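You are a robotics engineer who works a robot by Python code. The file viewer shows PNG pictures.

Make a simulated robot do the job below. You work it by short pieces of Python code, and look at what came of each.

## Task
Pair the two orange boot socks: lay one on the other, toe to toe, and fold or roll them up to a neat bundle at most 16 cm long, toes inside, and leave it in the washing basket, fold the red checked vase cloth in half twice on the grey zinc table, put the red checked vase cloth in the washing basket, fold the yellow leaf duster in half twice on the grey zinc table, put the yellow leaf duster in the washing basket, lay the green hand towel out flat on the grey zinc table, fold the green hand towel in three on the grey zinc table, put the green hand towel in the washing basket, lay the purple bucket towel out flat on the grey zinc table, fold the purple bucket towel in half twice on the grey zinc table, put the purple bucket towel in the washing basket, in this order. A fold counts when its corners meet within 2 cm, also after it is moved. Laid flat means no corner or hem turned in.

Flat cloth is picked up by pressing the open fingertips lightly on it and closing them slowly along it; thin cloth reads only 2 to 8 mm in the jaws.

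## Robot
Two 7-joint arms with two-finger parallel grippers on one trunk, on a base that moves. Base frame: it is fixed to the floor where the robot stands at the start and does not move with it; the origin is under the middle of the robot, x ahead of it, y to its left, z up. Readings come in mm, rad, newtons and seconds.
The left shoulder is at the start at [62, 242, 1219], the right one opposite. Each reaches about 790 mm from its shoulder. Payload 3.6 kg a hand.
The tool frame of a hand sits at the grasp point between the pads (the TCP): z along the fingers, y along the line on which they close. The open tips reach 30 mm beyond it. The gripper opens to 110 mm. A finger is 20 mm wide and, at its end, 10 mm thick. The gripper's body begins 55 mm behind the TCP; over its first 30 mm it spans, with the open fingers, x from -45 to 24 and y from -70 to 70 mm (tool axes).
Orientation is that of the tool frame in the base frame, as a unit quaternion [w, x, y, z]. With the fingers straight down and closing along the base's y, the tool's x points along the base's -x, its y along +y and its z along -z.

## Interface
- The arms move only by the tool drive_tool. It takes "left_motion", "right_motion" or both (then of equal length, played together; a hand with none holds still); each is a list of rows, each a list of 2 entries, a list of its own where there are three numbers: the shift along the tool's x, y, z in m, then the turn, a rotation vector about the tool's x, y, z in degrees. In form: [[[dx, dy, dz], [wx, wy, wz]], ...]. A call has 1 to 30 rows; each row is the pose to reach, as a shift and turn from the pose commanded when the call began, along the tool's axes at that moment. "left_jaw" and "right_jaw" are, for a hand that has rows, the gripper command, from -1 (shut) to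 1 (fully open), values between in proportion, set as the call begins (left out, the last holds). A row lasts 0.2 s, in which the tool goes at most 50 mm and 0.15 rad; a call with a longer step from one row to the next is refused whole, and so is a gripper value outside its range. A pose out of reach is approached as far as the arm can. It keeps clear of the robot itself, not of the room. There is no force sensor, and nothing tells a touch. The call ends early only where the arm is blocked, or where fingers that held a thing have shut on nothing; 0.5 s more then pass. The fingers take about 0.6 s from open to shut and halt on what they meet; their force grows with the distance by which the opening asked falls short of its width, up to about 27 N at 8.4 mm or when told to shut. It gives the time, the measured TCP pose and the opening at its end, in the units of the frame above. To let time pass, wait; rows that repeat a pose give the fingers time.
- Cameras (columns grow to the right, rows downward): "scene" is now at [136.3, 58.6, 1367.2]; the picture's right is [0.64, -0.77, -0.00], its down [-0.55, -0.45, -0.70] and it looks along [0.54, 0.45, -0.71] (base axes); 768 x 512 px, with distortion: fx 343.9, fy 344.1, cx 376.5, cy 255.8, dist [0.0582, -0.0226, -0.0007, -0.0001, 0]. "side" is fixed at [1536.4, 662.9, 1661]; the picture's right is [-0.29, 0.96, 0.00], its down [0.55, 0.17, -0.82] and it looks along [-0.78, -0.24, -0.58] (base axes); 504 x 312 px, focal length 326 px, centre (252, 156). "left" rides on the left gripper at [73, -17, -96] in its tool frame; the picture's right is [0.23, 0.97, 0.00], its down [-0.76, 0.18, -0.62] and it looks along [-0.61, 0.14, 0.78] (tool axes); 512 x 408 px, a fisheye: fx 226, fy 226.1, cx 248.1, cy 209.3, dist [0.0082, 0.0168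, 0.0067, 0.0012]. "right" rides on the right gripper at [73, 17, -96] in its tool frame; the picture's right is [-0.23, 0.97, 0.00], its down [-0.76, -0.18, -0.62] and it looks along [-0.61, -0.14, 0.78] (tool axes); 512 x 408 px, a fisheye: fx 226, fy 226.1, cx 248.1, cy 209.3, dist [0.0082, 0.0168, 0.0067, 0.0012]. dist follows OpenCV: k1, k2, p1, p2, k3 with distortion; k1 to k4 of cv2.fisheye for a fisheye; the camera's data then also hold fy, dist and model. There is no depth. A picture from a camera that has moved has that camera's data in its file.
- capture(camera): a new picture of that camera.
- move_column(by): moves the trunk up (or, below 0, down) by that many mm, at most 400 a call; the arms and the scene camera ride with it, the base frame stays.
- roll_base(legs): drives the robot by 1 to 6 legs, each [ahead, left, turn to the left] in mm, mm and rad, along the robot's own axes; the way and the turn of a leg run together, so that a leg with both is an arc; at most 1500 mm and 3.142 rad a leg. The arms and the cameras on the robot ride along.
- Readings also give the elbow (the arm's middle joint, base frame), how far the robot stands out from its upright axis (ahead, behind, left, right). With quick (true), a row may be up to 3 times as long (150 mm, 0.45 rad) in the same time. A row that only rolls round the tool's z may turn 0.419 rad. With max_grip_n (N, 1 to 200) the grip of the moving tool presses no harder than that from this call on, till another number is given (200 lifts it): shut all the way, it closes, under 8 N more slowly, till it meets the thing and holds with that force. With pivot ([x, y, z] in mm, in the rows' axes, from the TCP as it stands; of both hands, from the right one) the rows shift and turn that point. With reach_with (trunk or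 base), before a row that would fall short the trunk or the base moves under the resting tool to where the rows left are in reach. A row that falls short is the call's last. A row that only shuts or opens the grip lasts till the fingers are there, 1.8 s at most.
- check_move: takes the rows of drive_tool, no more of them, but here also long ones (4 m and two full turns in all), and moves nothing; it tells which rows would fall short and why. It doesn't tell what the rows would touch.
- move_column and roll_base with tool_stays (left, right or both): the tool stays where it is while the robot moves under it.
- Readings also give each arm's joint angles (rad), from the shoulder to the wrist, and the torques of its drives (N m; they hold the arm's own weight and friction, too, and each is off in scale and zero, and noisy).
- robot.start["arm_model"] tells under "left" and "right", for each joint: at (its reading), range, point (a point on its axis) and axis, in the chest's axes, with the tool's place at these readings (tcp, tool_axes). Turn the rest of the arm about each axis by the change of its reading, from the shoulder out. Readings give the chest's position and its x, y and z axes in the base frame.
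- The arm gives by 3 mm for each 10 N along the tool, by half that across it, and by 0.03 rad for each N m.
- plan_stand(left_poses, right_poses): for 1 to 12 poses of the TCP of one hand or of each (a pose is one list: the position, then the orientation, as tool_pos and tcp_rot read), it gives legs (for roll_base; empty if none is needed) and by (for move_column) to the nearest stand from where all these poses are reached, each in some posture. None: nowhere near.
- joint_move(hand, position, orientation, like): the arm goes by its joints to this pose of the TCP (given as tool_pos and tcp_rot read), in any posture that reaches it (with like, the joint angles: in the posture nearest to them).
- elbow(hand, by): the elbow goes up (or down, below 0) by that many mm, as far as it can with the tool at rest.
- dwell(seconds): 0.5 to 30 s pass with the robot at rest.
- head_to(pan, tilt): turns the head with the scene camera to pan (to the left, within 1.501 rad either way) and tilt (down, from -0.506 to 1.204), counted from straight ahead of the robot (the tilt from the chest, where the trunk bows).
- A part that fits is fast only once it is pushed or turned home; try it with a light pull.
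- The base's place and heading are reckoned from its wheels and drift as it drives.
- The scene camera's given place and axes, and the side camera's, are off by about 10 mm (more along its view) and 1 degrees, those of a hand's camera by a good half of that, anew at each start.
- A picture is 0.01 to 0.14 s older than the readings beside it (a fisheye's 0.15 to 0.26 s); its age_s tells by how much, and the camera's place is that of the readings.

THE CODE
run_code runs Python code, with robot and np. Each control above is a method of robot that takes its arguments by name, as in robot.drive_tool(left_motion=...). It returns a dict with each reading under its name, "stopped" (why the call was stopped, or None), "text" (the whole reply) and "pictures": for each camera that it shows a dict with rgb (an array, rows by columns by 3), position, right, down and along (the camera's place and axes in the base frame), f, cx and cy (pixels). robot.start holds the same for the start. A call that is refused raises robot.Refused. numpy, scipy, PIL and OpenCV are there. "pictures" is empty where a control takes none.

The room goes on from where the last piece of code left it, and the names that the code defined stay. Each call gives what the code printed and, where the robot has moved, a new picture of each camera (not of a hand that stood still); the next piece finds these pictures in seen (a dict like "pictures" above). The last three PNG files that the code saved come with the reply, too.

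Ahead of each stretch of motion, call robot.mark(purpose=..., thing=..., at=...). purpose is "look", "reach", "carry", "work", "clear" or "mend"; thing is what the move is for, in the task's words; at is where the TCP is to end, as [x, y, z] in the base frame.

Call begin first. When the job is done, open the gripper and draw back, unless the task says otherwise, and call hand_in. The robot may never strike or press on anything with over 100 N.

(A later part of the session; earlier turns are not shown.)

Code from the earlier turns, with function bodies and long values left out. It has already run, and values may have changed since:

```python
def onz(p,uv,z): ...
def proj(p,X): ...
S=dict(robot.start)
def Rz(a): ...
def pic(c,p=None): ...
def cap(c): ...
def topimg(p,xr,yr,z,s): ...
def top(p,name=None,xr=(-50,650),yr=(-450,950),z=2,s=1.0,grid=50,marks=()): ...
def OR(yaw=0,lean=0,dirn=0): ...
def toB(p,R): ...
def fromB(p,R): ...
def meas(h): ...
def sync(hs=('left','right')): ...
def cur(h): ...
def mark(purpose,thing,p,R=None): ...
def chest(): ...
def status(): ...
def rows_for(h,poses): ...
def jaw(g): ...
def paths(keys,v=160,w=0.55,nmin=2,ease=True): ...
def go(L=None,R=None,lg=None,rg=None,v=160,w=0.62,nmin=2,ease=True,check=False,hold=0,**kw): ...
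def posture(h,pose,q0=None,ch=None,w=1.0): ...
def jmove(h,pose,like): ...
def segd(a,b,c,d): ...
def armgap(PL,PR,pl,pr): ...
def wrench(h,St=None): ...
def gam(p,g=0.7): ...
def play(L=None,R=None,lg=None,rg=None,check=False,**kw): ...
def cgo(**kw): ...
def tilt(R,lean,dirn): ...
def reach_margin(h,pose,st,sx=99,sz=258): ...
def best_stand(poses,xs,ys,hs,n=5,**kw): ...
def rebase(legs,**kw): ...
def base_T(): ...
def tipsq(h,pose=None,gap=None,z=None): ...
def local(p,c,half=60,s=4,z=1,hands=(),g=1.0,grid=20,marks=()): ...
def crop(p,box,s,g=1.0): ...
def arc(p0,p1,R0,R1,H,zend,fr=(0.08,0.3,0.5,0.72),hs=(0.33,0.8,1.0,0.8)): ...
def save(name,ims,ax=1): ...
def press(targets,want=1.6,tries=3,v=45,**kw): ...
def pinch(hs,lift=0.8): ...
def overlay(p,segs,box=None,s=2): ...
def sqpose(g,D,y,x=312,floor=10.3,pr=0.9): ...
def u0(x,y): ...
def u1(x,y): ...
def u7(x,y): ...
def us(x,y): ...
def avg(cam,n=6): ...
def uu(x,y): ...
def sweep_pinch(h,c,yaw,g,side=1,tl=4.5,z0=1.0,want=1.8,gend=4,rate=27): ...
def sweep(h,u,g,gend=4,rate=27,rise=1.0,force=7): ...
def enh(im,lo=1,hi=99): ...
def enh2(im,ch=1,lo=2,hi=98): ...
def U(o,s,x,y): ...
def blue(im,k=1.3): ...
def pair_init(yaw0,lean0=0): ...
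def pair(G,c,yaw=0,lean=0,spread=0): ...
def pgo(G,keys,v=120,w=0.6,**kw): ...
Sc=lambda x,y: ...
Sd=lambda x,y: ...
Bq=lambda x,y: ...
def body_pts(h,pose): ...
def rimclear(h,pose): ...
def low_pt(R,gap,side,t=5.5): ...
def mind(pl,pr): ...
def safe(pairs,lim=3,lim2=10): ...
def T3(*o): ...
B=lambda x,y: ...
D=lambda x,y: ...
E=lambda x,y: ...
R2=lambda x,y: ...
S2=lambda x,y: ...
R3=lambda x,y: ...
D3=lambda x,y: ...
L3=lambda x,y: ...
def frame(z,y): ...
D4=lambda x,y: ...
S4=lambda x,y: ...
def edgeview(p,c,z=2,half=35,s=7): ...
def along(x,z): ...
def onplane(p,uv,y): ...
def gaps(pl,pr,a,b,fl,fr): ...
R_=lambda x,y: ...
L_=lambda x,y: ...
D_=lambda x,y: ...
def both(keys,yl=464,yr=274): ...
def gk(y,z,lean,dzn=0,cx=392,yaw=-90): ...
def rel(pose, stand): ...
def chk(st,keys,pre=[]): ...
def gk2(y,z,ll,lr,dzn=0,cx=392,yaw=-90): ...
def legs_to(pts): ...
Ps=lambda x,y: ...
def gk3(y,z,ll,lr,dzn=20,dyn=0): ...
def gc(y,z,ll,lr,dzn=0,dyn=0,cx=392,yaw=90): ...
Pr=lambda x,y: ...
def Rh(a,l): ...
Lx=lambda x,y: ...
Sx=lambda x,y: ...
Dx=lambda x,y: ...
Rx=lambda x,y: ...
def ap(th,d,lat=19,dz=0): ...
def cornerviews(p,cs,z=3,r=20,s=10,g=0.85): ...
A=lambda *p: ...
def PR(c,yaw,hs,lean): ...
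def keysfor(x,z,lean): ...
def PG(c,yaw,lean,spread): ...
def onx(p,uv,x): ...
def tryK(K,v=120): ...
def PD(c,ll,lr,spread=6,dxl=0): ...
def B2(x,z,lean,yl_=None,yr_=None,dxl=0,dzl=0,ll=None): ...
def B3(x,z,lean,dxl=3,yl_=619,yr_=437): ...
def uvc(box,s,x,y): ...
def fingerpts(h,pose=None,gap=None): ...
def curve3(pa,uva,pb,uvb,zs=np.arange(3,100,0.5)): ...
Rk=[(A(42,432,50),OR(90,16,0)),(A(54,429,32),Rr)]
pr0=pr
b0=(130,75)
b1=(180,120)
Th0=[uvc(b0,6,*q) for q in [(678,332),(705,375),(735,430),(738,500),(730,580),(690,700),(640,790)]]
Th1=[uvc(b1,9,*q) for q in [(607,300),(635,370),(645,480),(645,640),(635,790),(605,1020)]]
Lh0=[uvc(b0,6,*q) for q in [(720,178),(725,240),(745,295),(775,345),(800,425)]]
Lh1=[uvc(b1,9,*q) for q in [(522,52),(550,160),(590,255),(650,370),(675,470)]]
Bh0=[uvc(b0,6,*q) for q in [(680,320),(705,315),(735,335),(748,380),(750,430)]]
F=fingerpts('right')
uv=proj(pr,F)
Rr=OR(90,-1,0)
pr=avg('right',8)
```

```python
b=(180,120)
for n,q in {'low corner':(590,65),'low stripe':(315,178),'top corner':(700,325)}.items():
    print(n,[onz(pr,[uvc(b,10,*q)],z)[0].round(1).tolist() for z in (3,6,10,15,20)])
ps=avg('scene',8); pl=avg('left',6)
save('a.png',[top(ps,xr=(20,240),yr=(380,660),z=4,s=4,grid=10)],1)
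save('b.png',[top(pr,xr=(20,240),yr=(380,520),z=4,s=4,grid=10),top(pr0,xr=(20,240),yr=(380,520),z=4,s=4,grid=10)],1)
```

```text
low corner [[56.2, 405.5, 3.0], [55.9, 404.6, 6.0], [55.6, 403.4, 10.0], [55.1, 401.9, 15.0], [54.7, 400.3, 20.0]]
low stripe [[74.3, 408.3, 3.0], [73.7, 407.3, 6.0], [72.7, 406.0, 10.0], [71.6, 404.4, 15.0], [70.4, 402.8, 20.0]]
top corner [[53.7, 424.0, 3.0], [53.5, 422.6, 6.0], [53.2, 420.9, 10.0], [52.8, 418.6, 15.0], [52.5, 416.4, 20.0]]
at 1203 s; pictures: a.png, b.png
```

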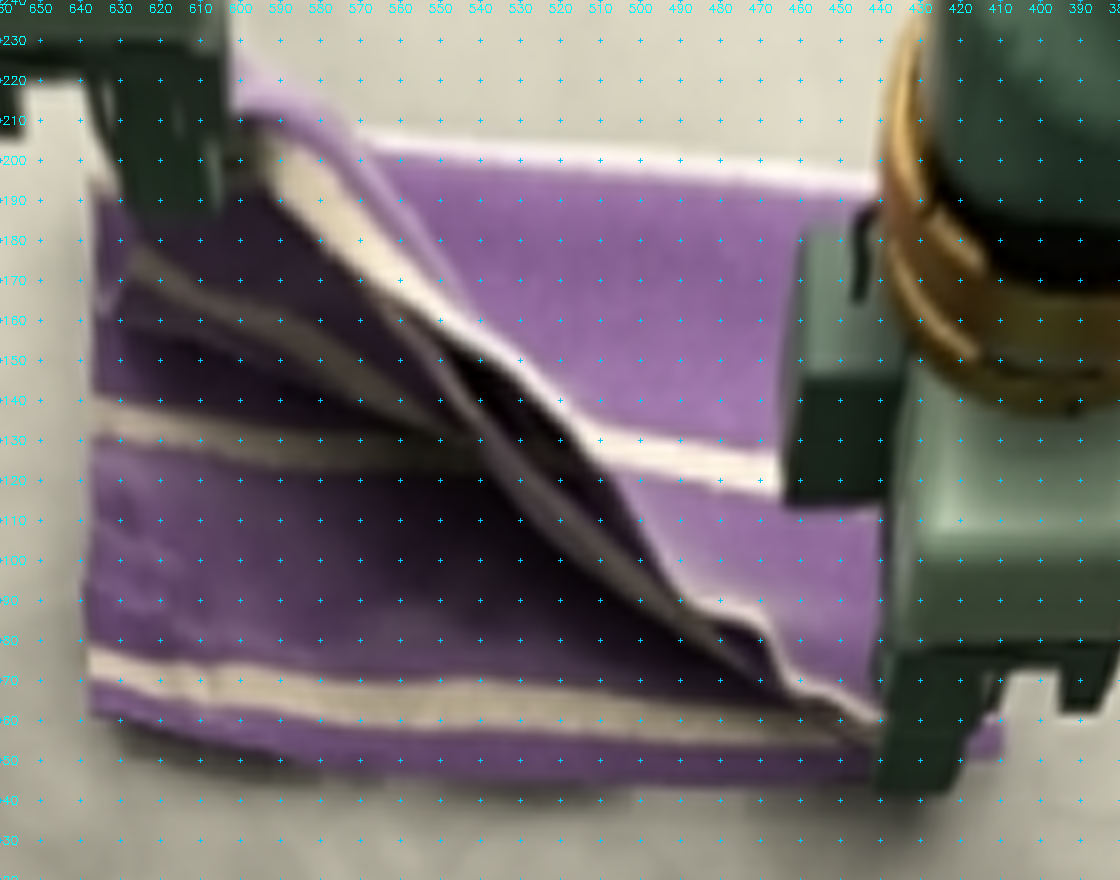

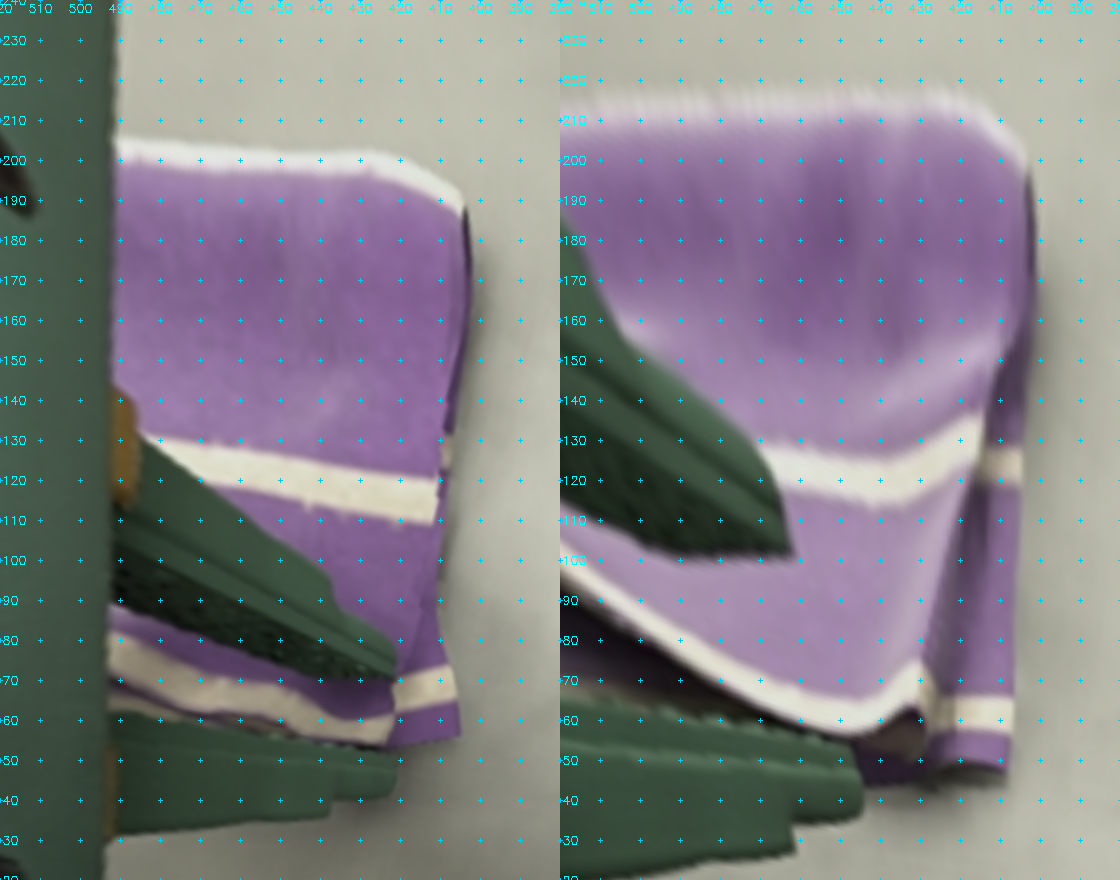

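```python
play(R=[(A(62,432,10.2),Rr)])
play(R=[(A(63.5,432,10.4),Rr),(A(64.5,432,10.8),Rr)],rg=0,max_grip_n=7)
print(S['right_finger_gap'])
play(R=[(A(64.5,432,11.4),Rr)],rg=0,max_grip_n=22)
print(S['right_finger_gap'])
go(R=[(A(70,429,34),OR(90,8,0))],v=50)
status()
pr=avg('right',8); ps=avg('scene',8)
save('a.png',[crop(pr,(120,100,320,250),7,0.8)],1)
save('b.png',[crop(ps,(305,285,460,380),9,0.9)],1)
```

```text
6.2
2.6
left tip [125.7 608.6  89.9] err [ 0.7  0.6 -0.1] rot [0.1 0.1 0.2] gap 2.6 q [ 1.53  0.26 -1.71  1.22  1.85 -1.54 -0.1 ] tau [15.6  0.3  4.6  0.8 -0.2  0.1  0.1] el [-86. 827. 366.]
right tip [ 69.2 428.2  33.5] err [-0.8 -0.8 -0.5] rot [-0.1  0.1 -0.2] gap 2.6 q [ 1.3   0.42 -1.57  1.49  1.61 -1.61  0.02] tau [15.1 -0.8  7.2  1.  -0.2 -0.   0. ] el [-120.  192.  308.]
at 1206 s; pictures: scene, right, side, a.png, b.png
```

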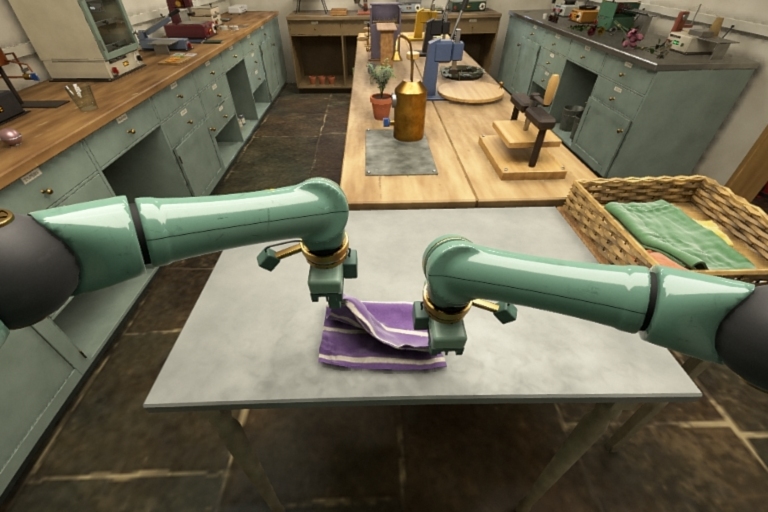

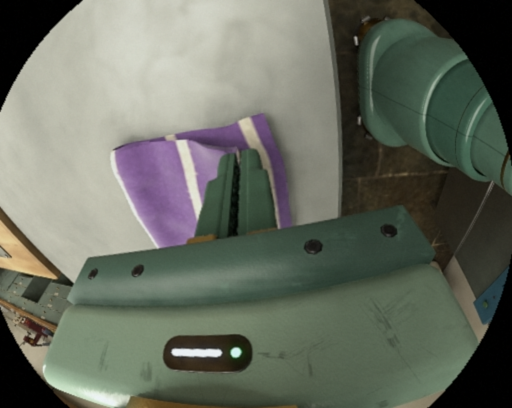

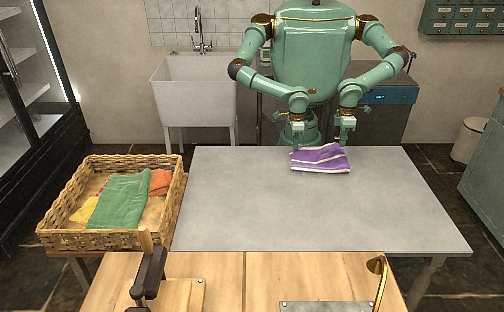

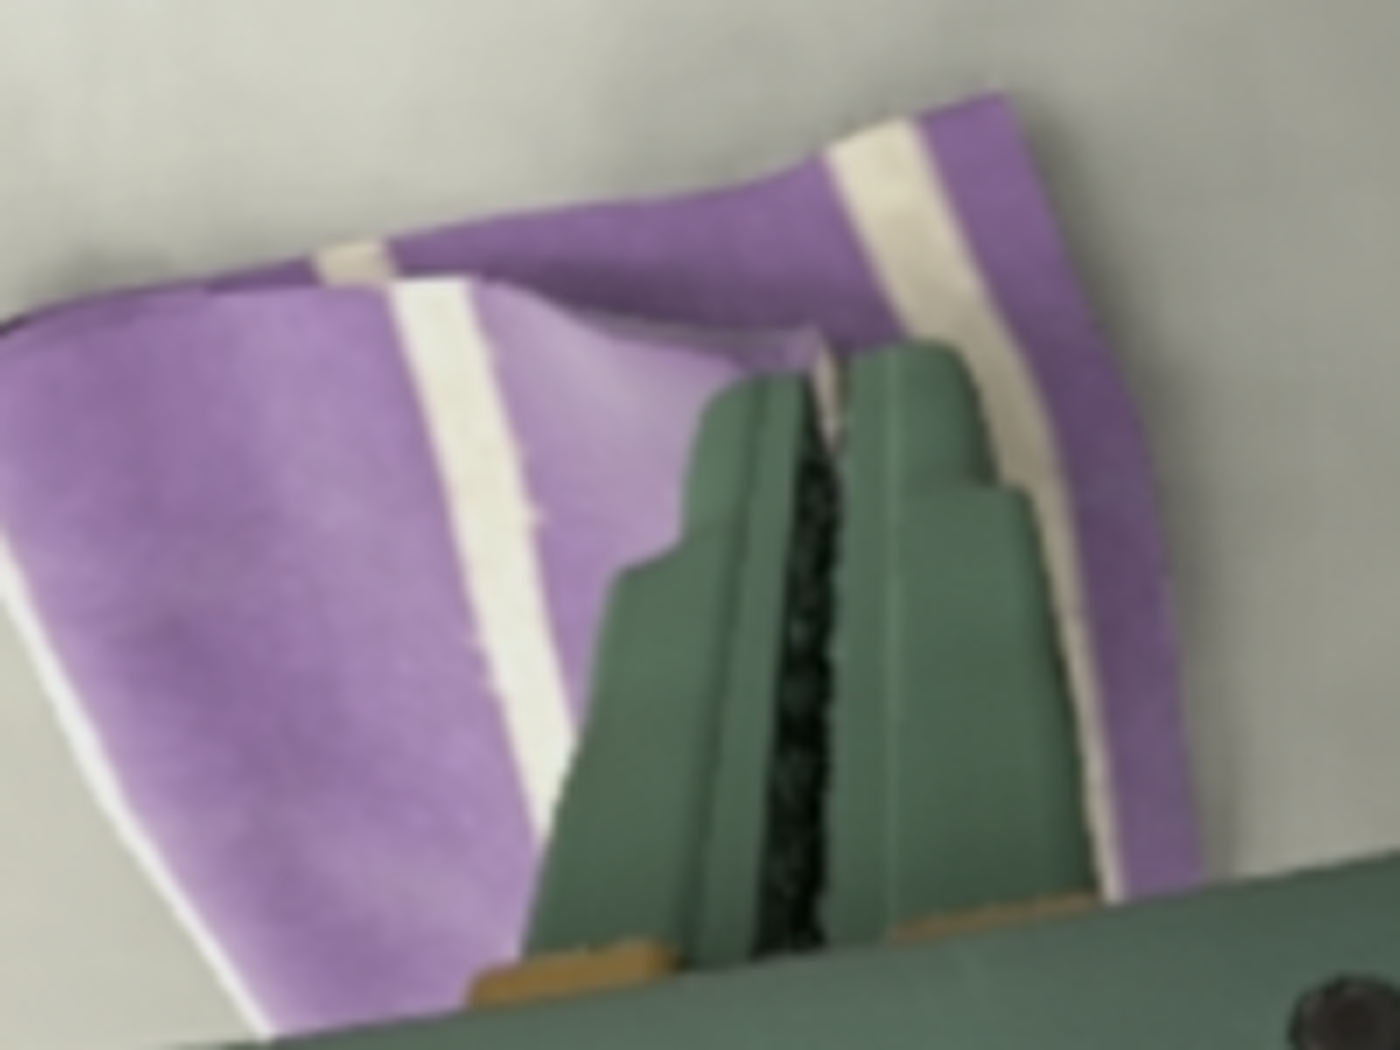

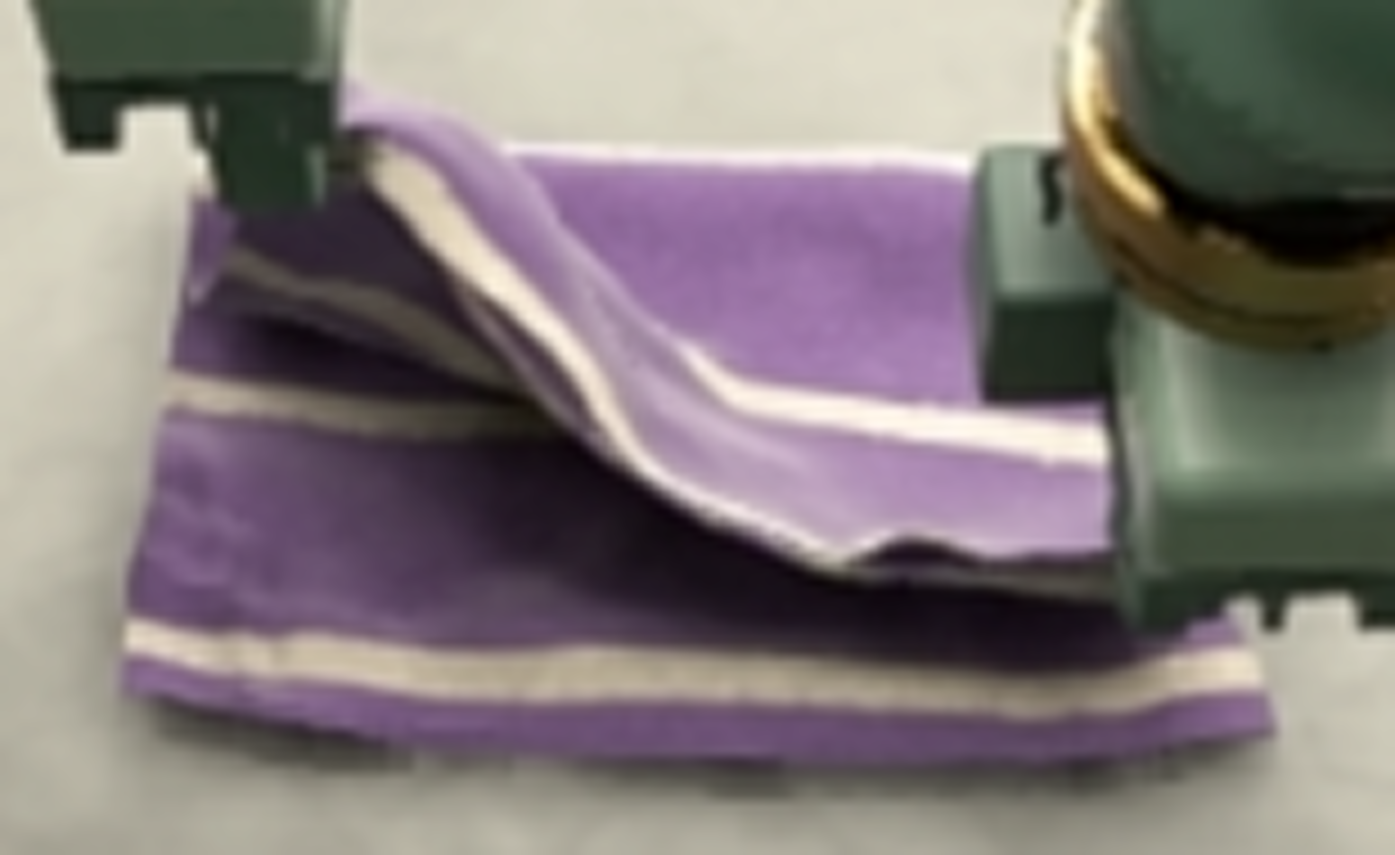

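```python
Lk=[(A(138,620,98),OR(-90,10,0)),(A(188,630,106),OR(-90,12,0))]
Rk=[(A(112,424,82),OR(90,10,0)),(A(182,416,112),OR(90,12,0))]
mark('mend','purple bucket towel',*Lk[-1])
cgo(L=Lk,R=Rk,v=80)
status()
pl=avg('left',8); pr=avg('right',8); ps=avg('scene',8); pd=avg('side',8)
save('a.png',[crop(pl,(130,70,330,260),4,0.75),crop(pr,(180,50,380,240),4,0.8)],1)
save('b.png',[crop(ps,(305,265,460,380),9,0.9)],1)
save('c.png',[crop(pd,(280,125,360,185),12,1.1)],1)
```

```text
left tip [189.1 629.9 105.6] err [ 1.1 -0.1 -0.4] rot [-0.  0.  0.] gap 2.6 q [ 1.52  0.19 -1.64  0.94  1.81 -1.51 -0.33] tau [16.6  0.5  3.8  0.3 -0.2  0.   0.1] el [-83. 806. 367.]
right tip [181.8 414.8 111.3] err [-0.2 -1.2 -0.7] rot [ 0.1  0.1 -0.2] gap 2.6 q [ 1.44  0.26 -1.44  1.03  1.7  -1.64 -0.31] tau [18.2 -0.9  6.3  1.  -0.4 -0.1  0. ] el [-96. 240. 347.]
at 1209 s; pictures: scene, right, left, side, a.png, b.png, c.png
```

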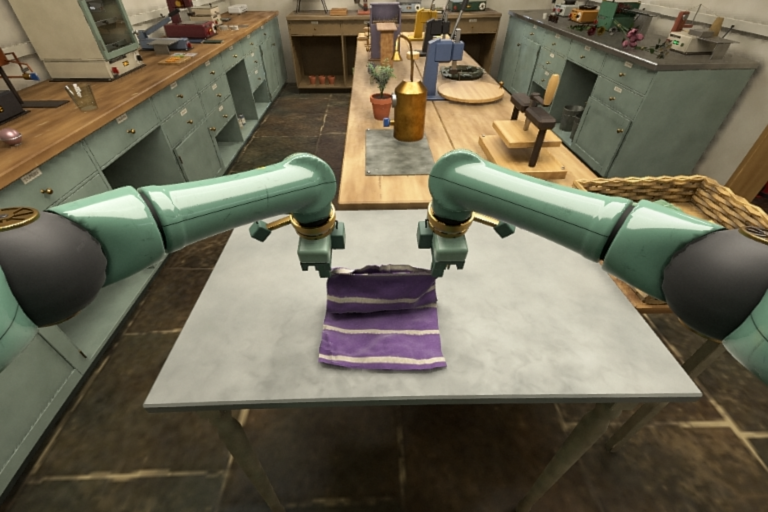

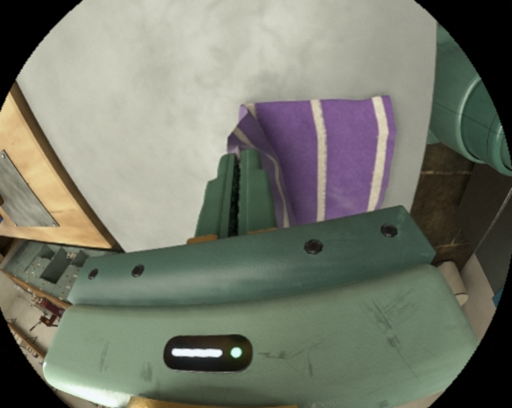

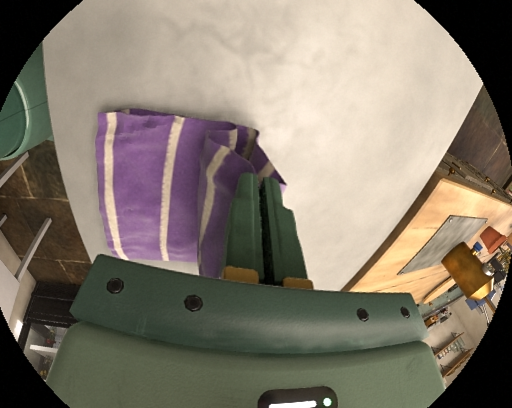

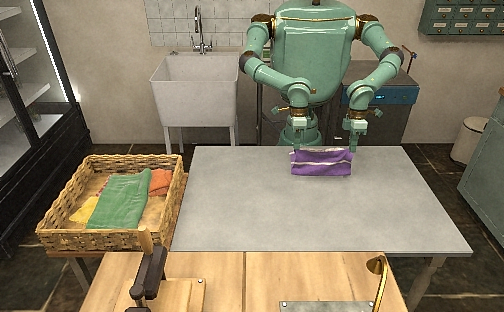

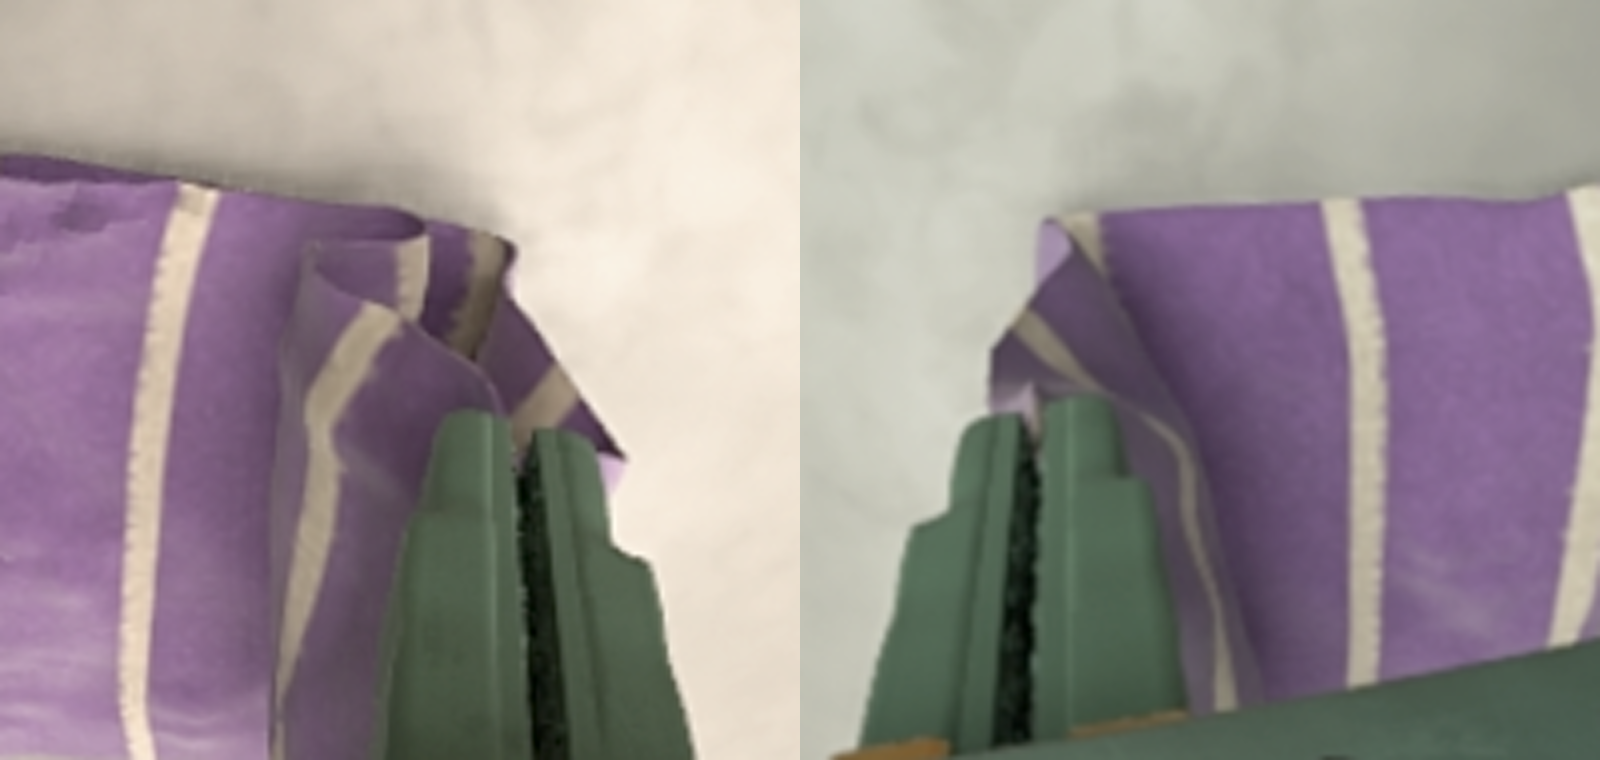

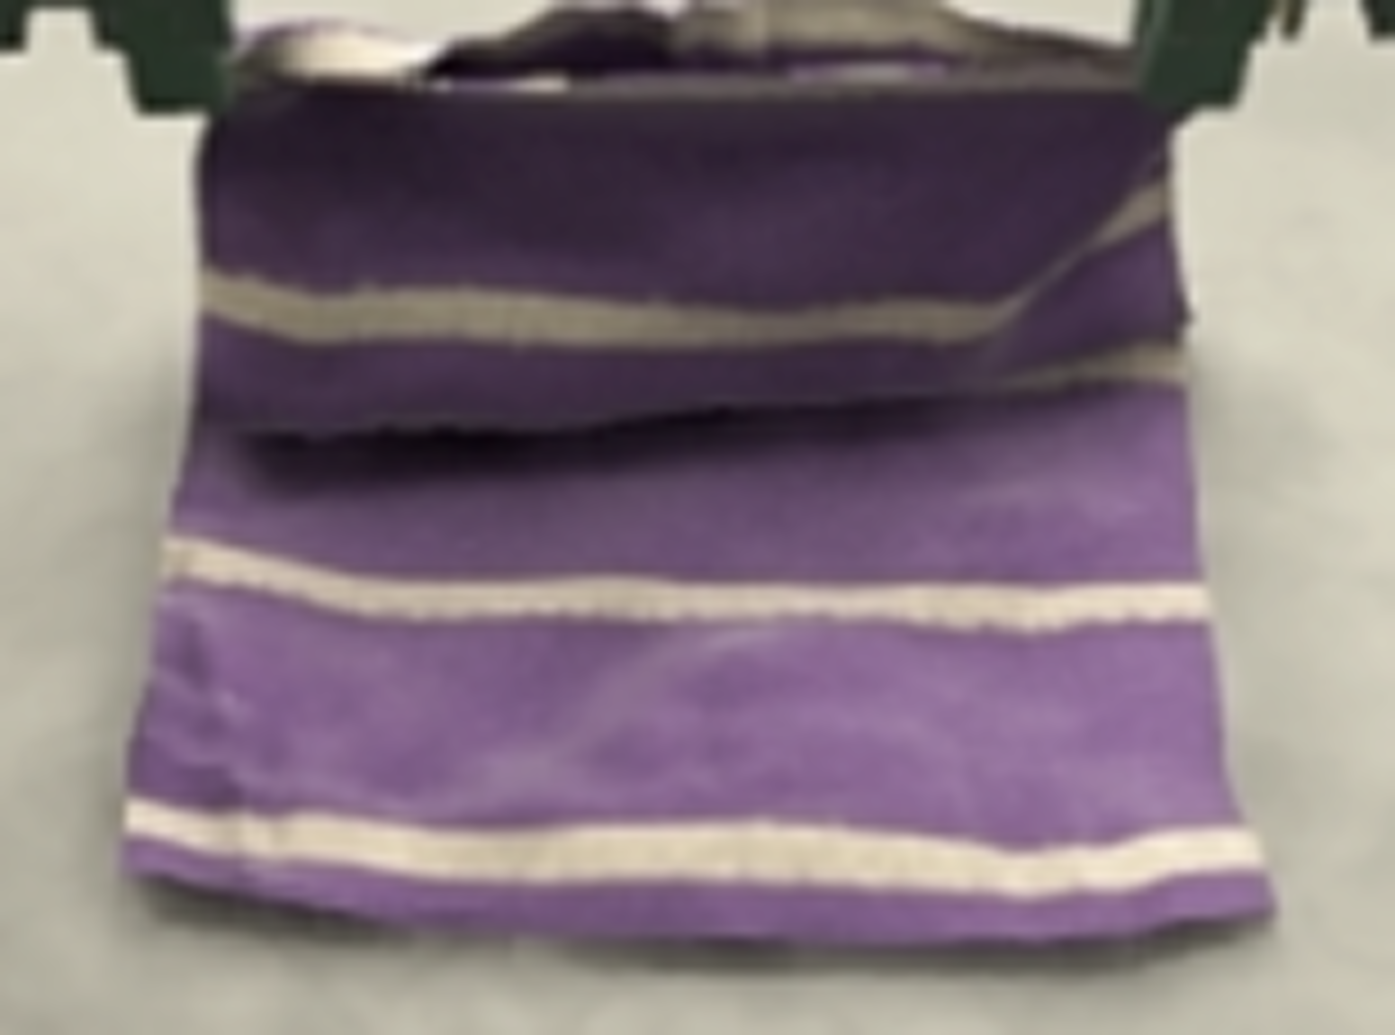

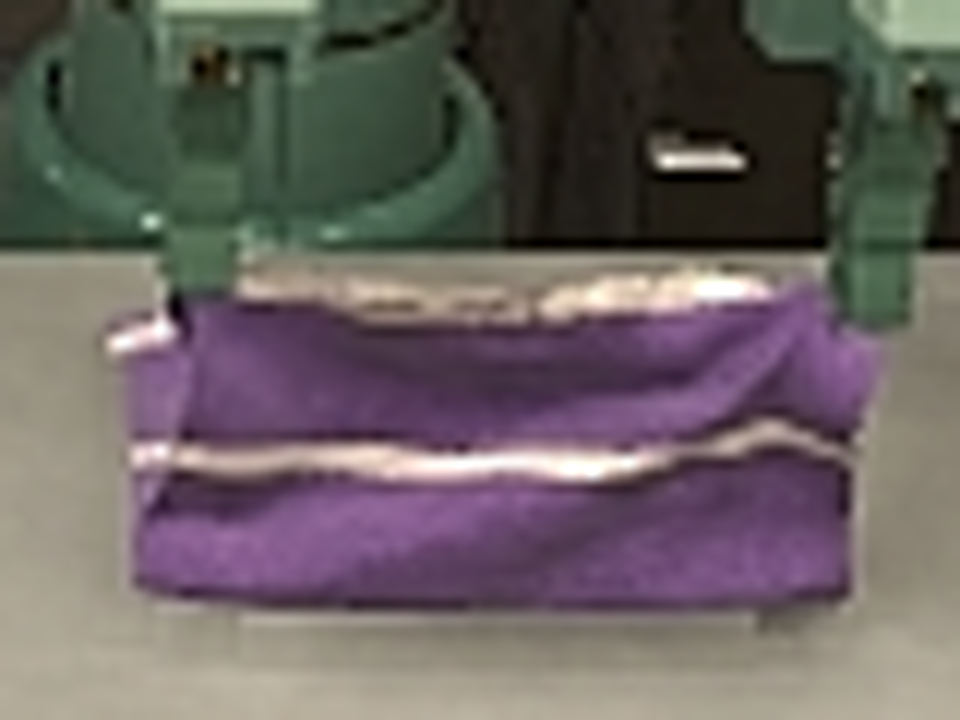

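```python
save('a.png',[crop(pl,(90,95,290,195),8,0.75)],1)
save('b.png',[top(pl,xr=(40,230),yr=(560,660),z=4,s=6,grid=10),top(pr,xr=(40,230),yr=(385,485),z=4,s=6,grid=10)],1)
print(pl['position'])
```

```text
[143.98331285 703.47885594 216.76296177]
at 1209 s; pictures: a.png, b.png
```

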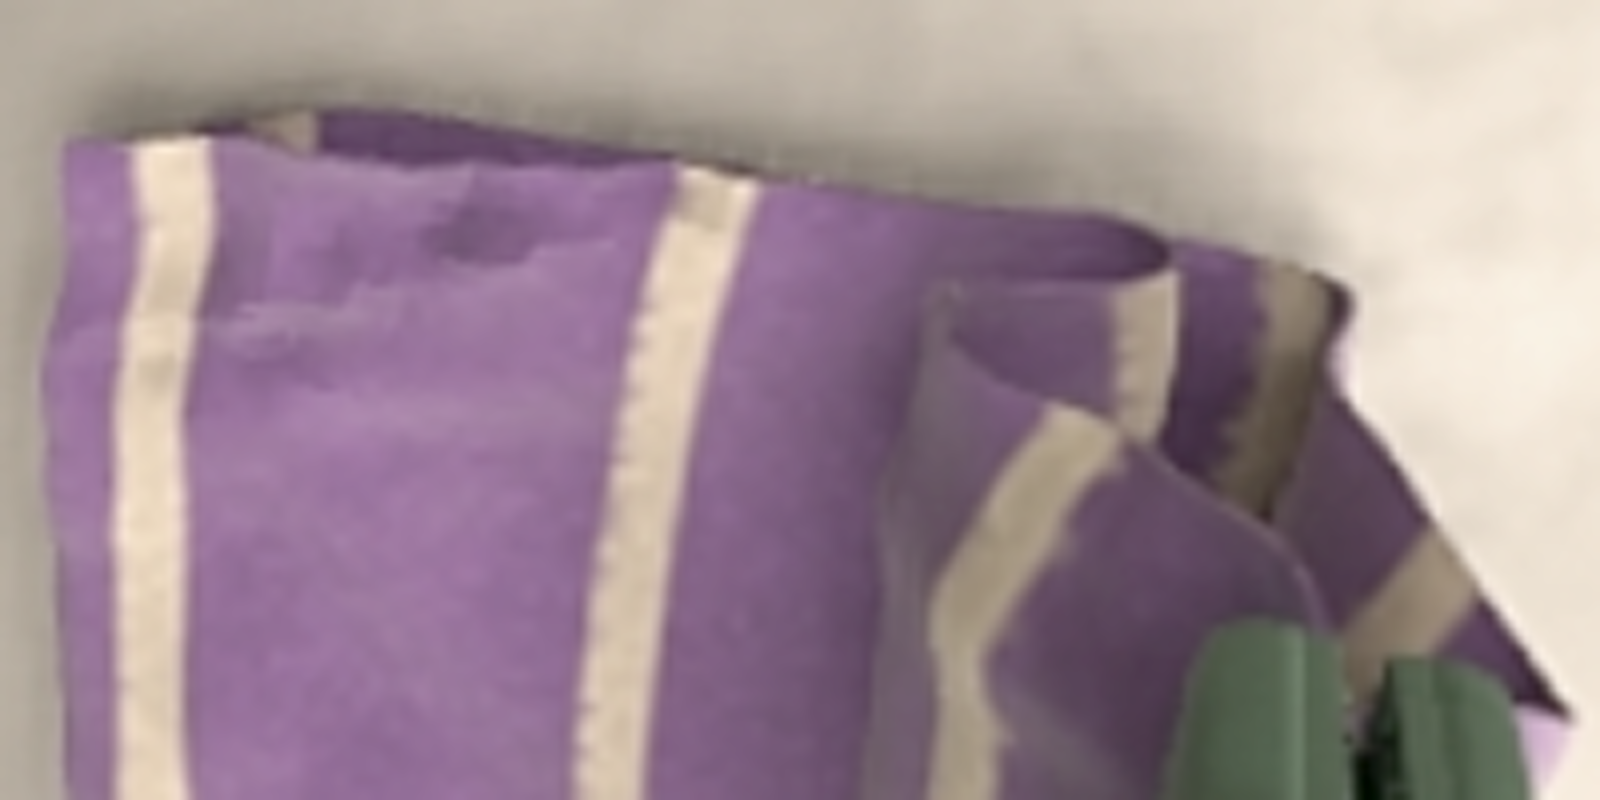

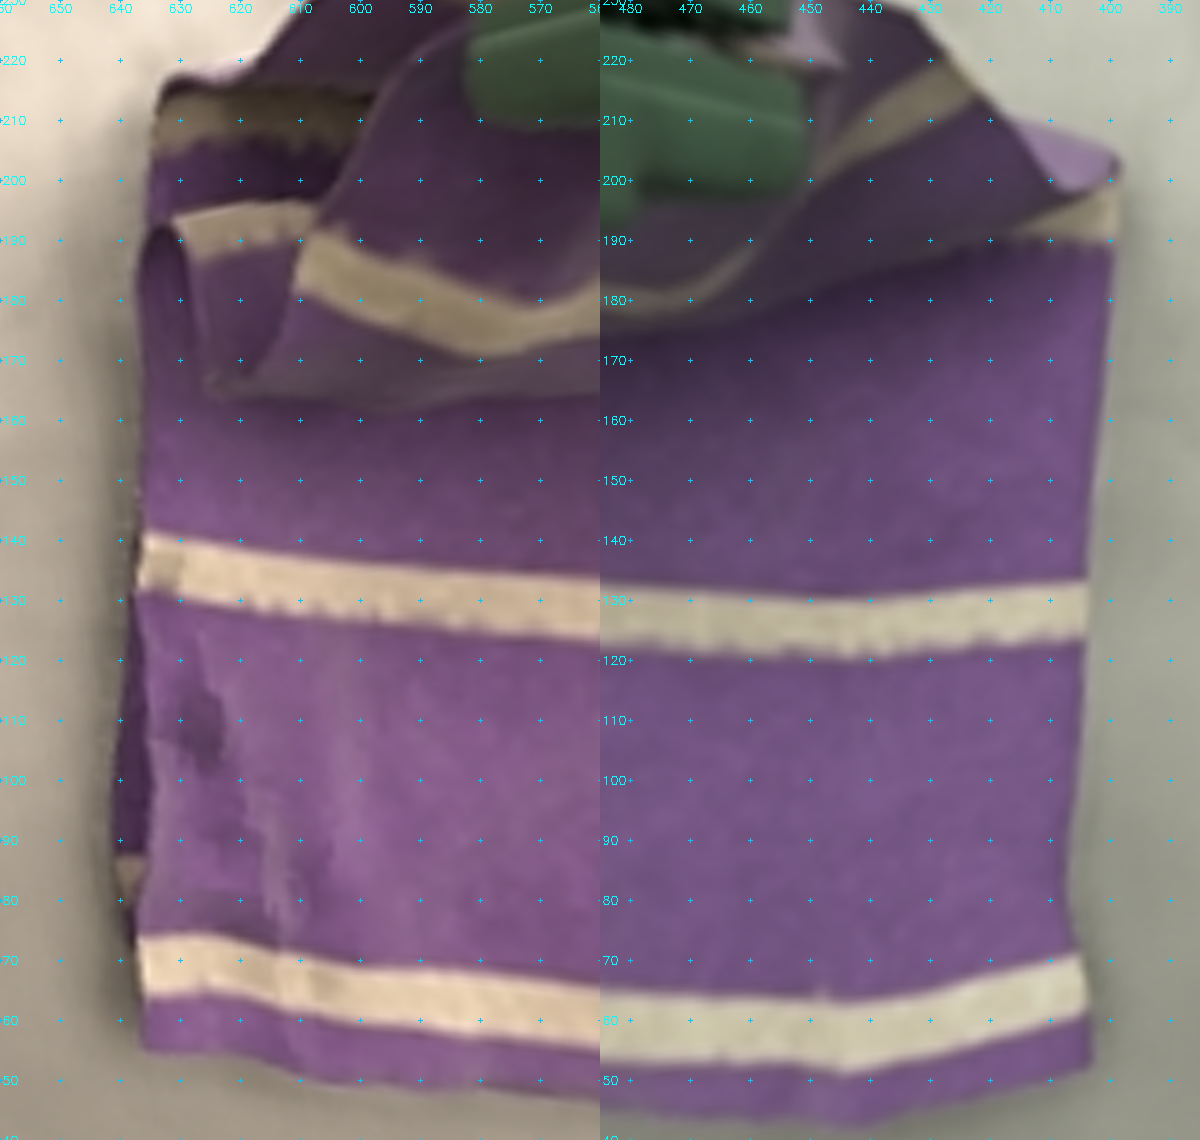

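```python
Lk=[(A(208,630,126),OR(-90,15,0)),(A(232,630,132),OR(-90,20,0))]
Rk=[(A(200,415,121),OR(90,15,0)),(A(222,414,122),OR(90,20,0))]
mark('mend','purple bucket towel',*Lk[-1])
cgo(L=Lk,R=Rk,v=55)
status()
pl=avg('left',8); pr=avg('right',8); ps=avg('scene',8); pd=avg('side',8)
save('a.png',[crop(pl,(100,70,300,260),4,0.75),crop(pr,(200,50,400,240),4,0.8)],1)
save('b.png',[crop(ps,(305,245,460,380),7,0.9)],1)
save('c.png',[top(pl,xr=(40,240),yr=(560,660),z=4,s=5,grid=10),top(pr,xr=(40,240),yr=(385,485),z=4,s=5,grid=10)],1)
```

```text
left tip [233.6 629.9 131.2] err [ 1.6 -0.1 -0.8] rot [-0.1  0.  -0.1] gap 2.6 q [ 1.54  0.14 -1.62  0.81  1.7  -1.4  -0.42] tau [17.4  1.1  3.2  0.9 -0.4  0.2  0.1] el [-81. 790. 374.]
right tip [222.  412.9 122.4] err [-0.  -1.1  0.4] rot [-0.  -0.2 -0. ] gap 2.6 q [ 1.46  0.23 -1.46  0.95  1.57 -1.48 -0.4 ] tau [17.8  0.5  5.8  0.9 -0.6  0.1  0. ] el [-93. 250. 353.]
at 1211 s; pictures: scene, right, left, side, a.png, b.png, c.png
```

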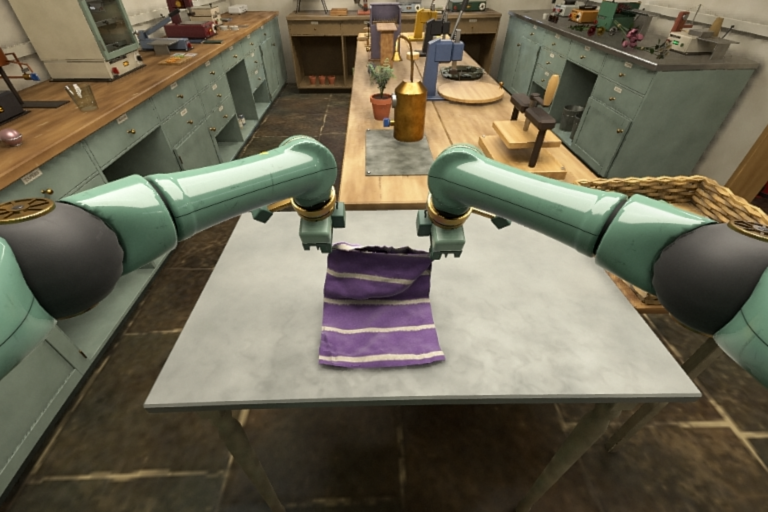

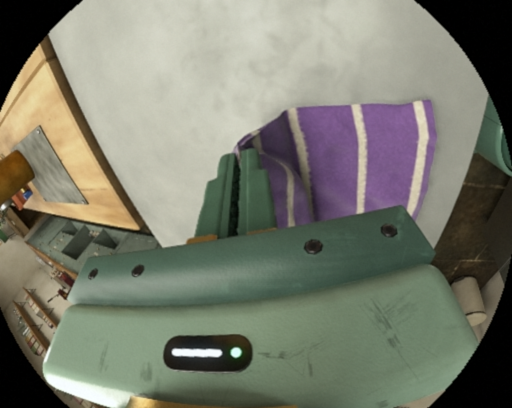

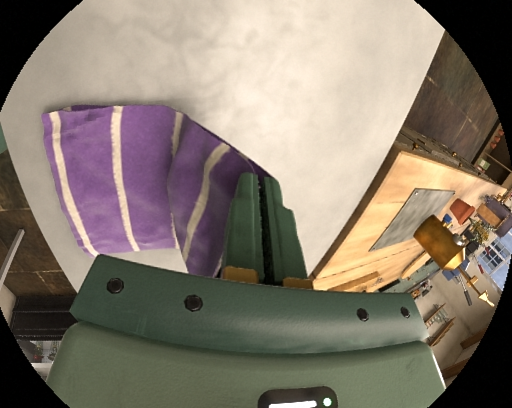

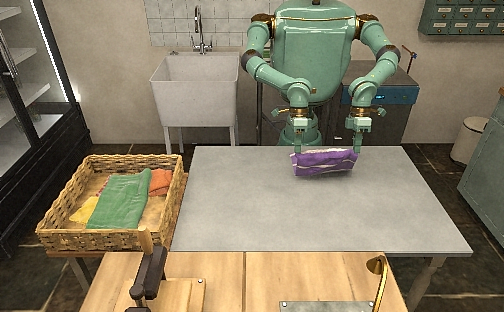

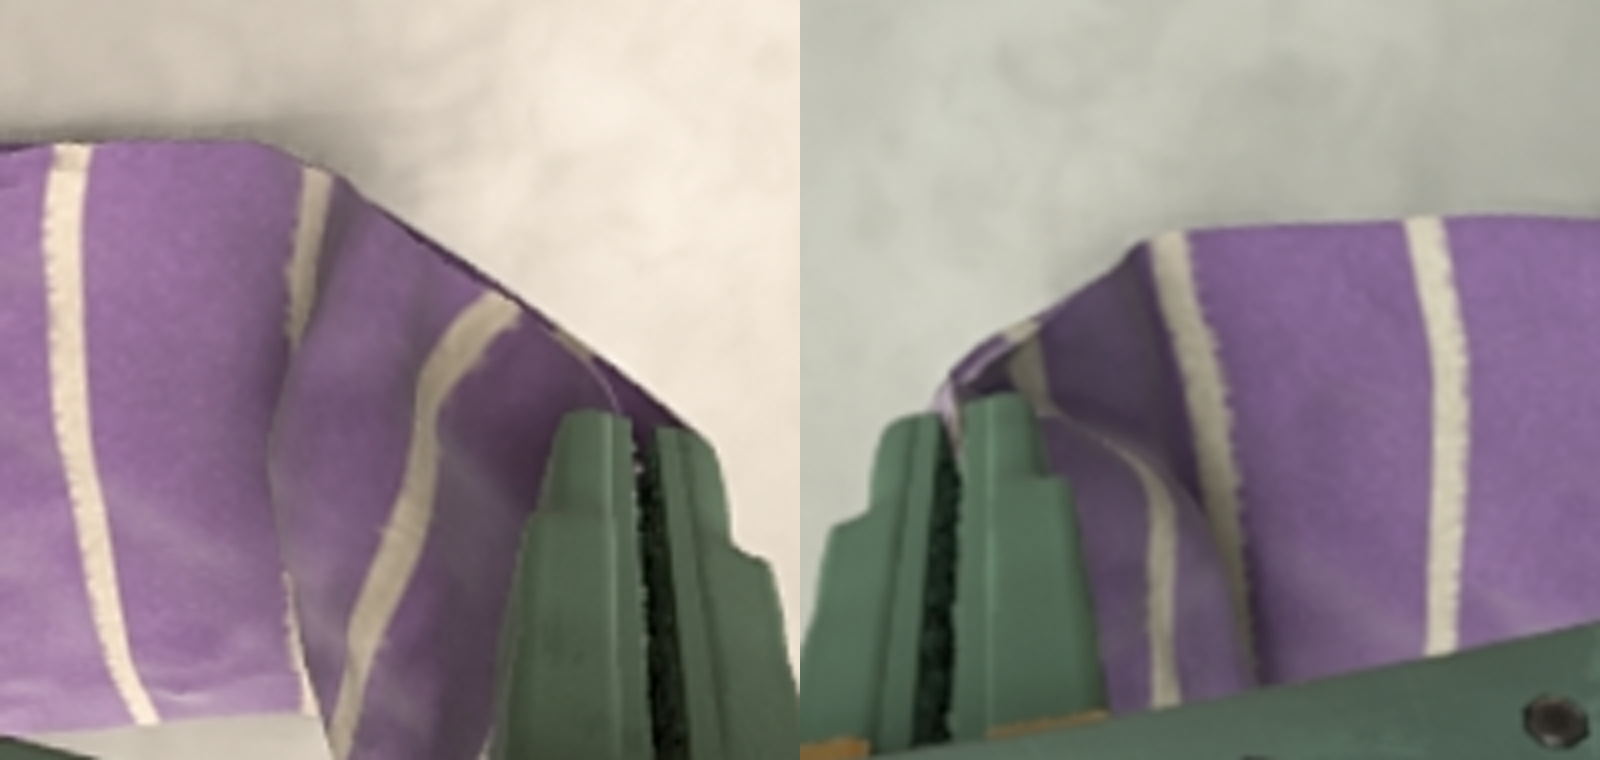

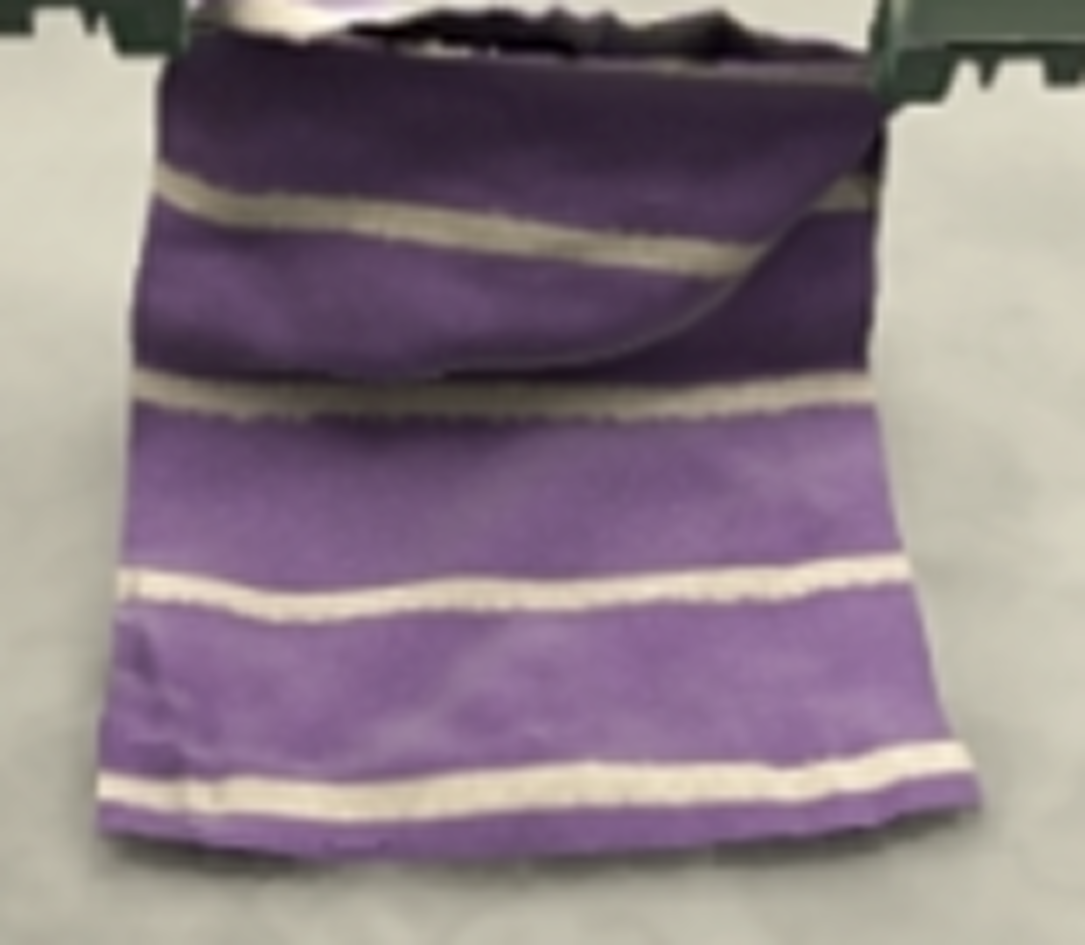

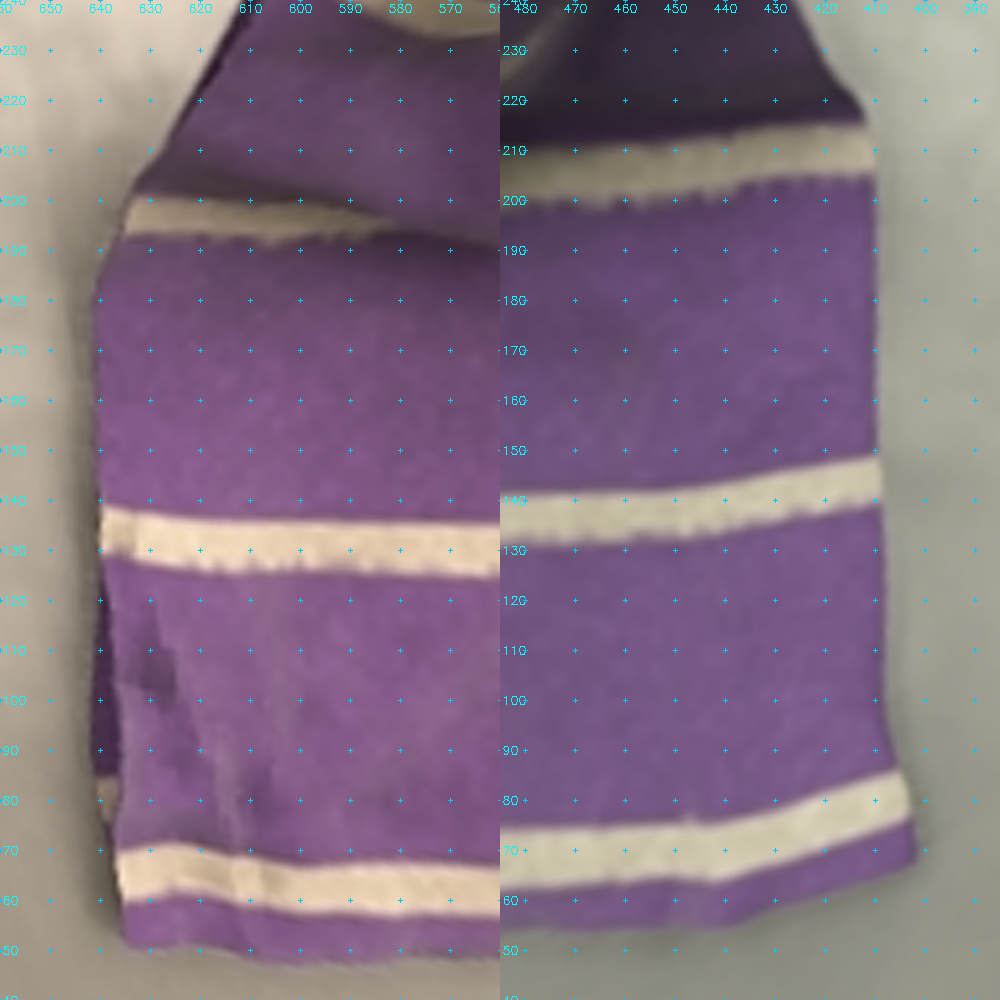

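```python
def B4(xl,zl,xr,zr,lean,yl=631,yr=412): return (A(xl,yl,zl),OR(-90,lean,0)),(A(xr,yr,zr),OR(90,lean,0))
K=[B4(255,116,248,110,23),B4(272,96,268,92,25)]
K2=[B4(238,112,236,108,20),B4(195,112,196,110,16),B4(150,98,152,98,14),B4(116,72,118,72,14)]
print(tryK(K+K2))
mark('mend','purple bucket towel',*K2[-1][0])
cgo(L=[k[0] for k in K],R=[k[1] for k in K],v=60)
pl=avg('left',6); ps=avg('scene',6)
i1=crop(ps,(305,245,460,380),5,0.9); j1=crop(pl,(30,70,300,260),3,0.75)
cgo(L=[k[0] for k in K2],R=[k[1] for k in K2],v=80)
status()
pl=avg('left',8); pr=avg('right',8); ps=avg('scene',8); pd=avg('side',8)
save('a.png',[j1,crop(pl,(140,70,410,260),3,0.75)],1)
save('b.png',[i1,crop(ps,(305,245,460,380),5,0.9)],1)
save('c.png',[top(pl,xr=(40,240),yr=(560,660),z=4,s=5,grid=10),top(pr,xr=(40,240),yr=(385,485),z=4,s=5,grid=10)],1)
```

```text
(11, 'every row is in reach')
left tip [117.2 630.8  71.3] err [ 1.2 -0.2 -0.7] rot [-0.  -0.3 -0. ] gap 2.3 q [ 1.5   0.37 -1.75  1.41  1.64 -1.43 -0.01] tau [15.   0.5  4.3  0.4 -0.2 -0.2 -0. ] el [-95. 862. 360.]
right tip [117.4 411.   72.2] err [-0.6 -1.   0.2] rot [ 0.1 -0.1 -0.2] gap 2.6 q [ 1.36  0.44 -1.53  1.44  1.58 -1.58 -0.06] tau [15.6  0.2  7.   0.5 -0.6 -0.1 -0. ] el [-116.  187.  327.]
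at 1215 s; pictures: scene, right, left, side, a.png, b.png, c.png
```

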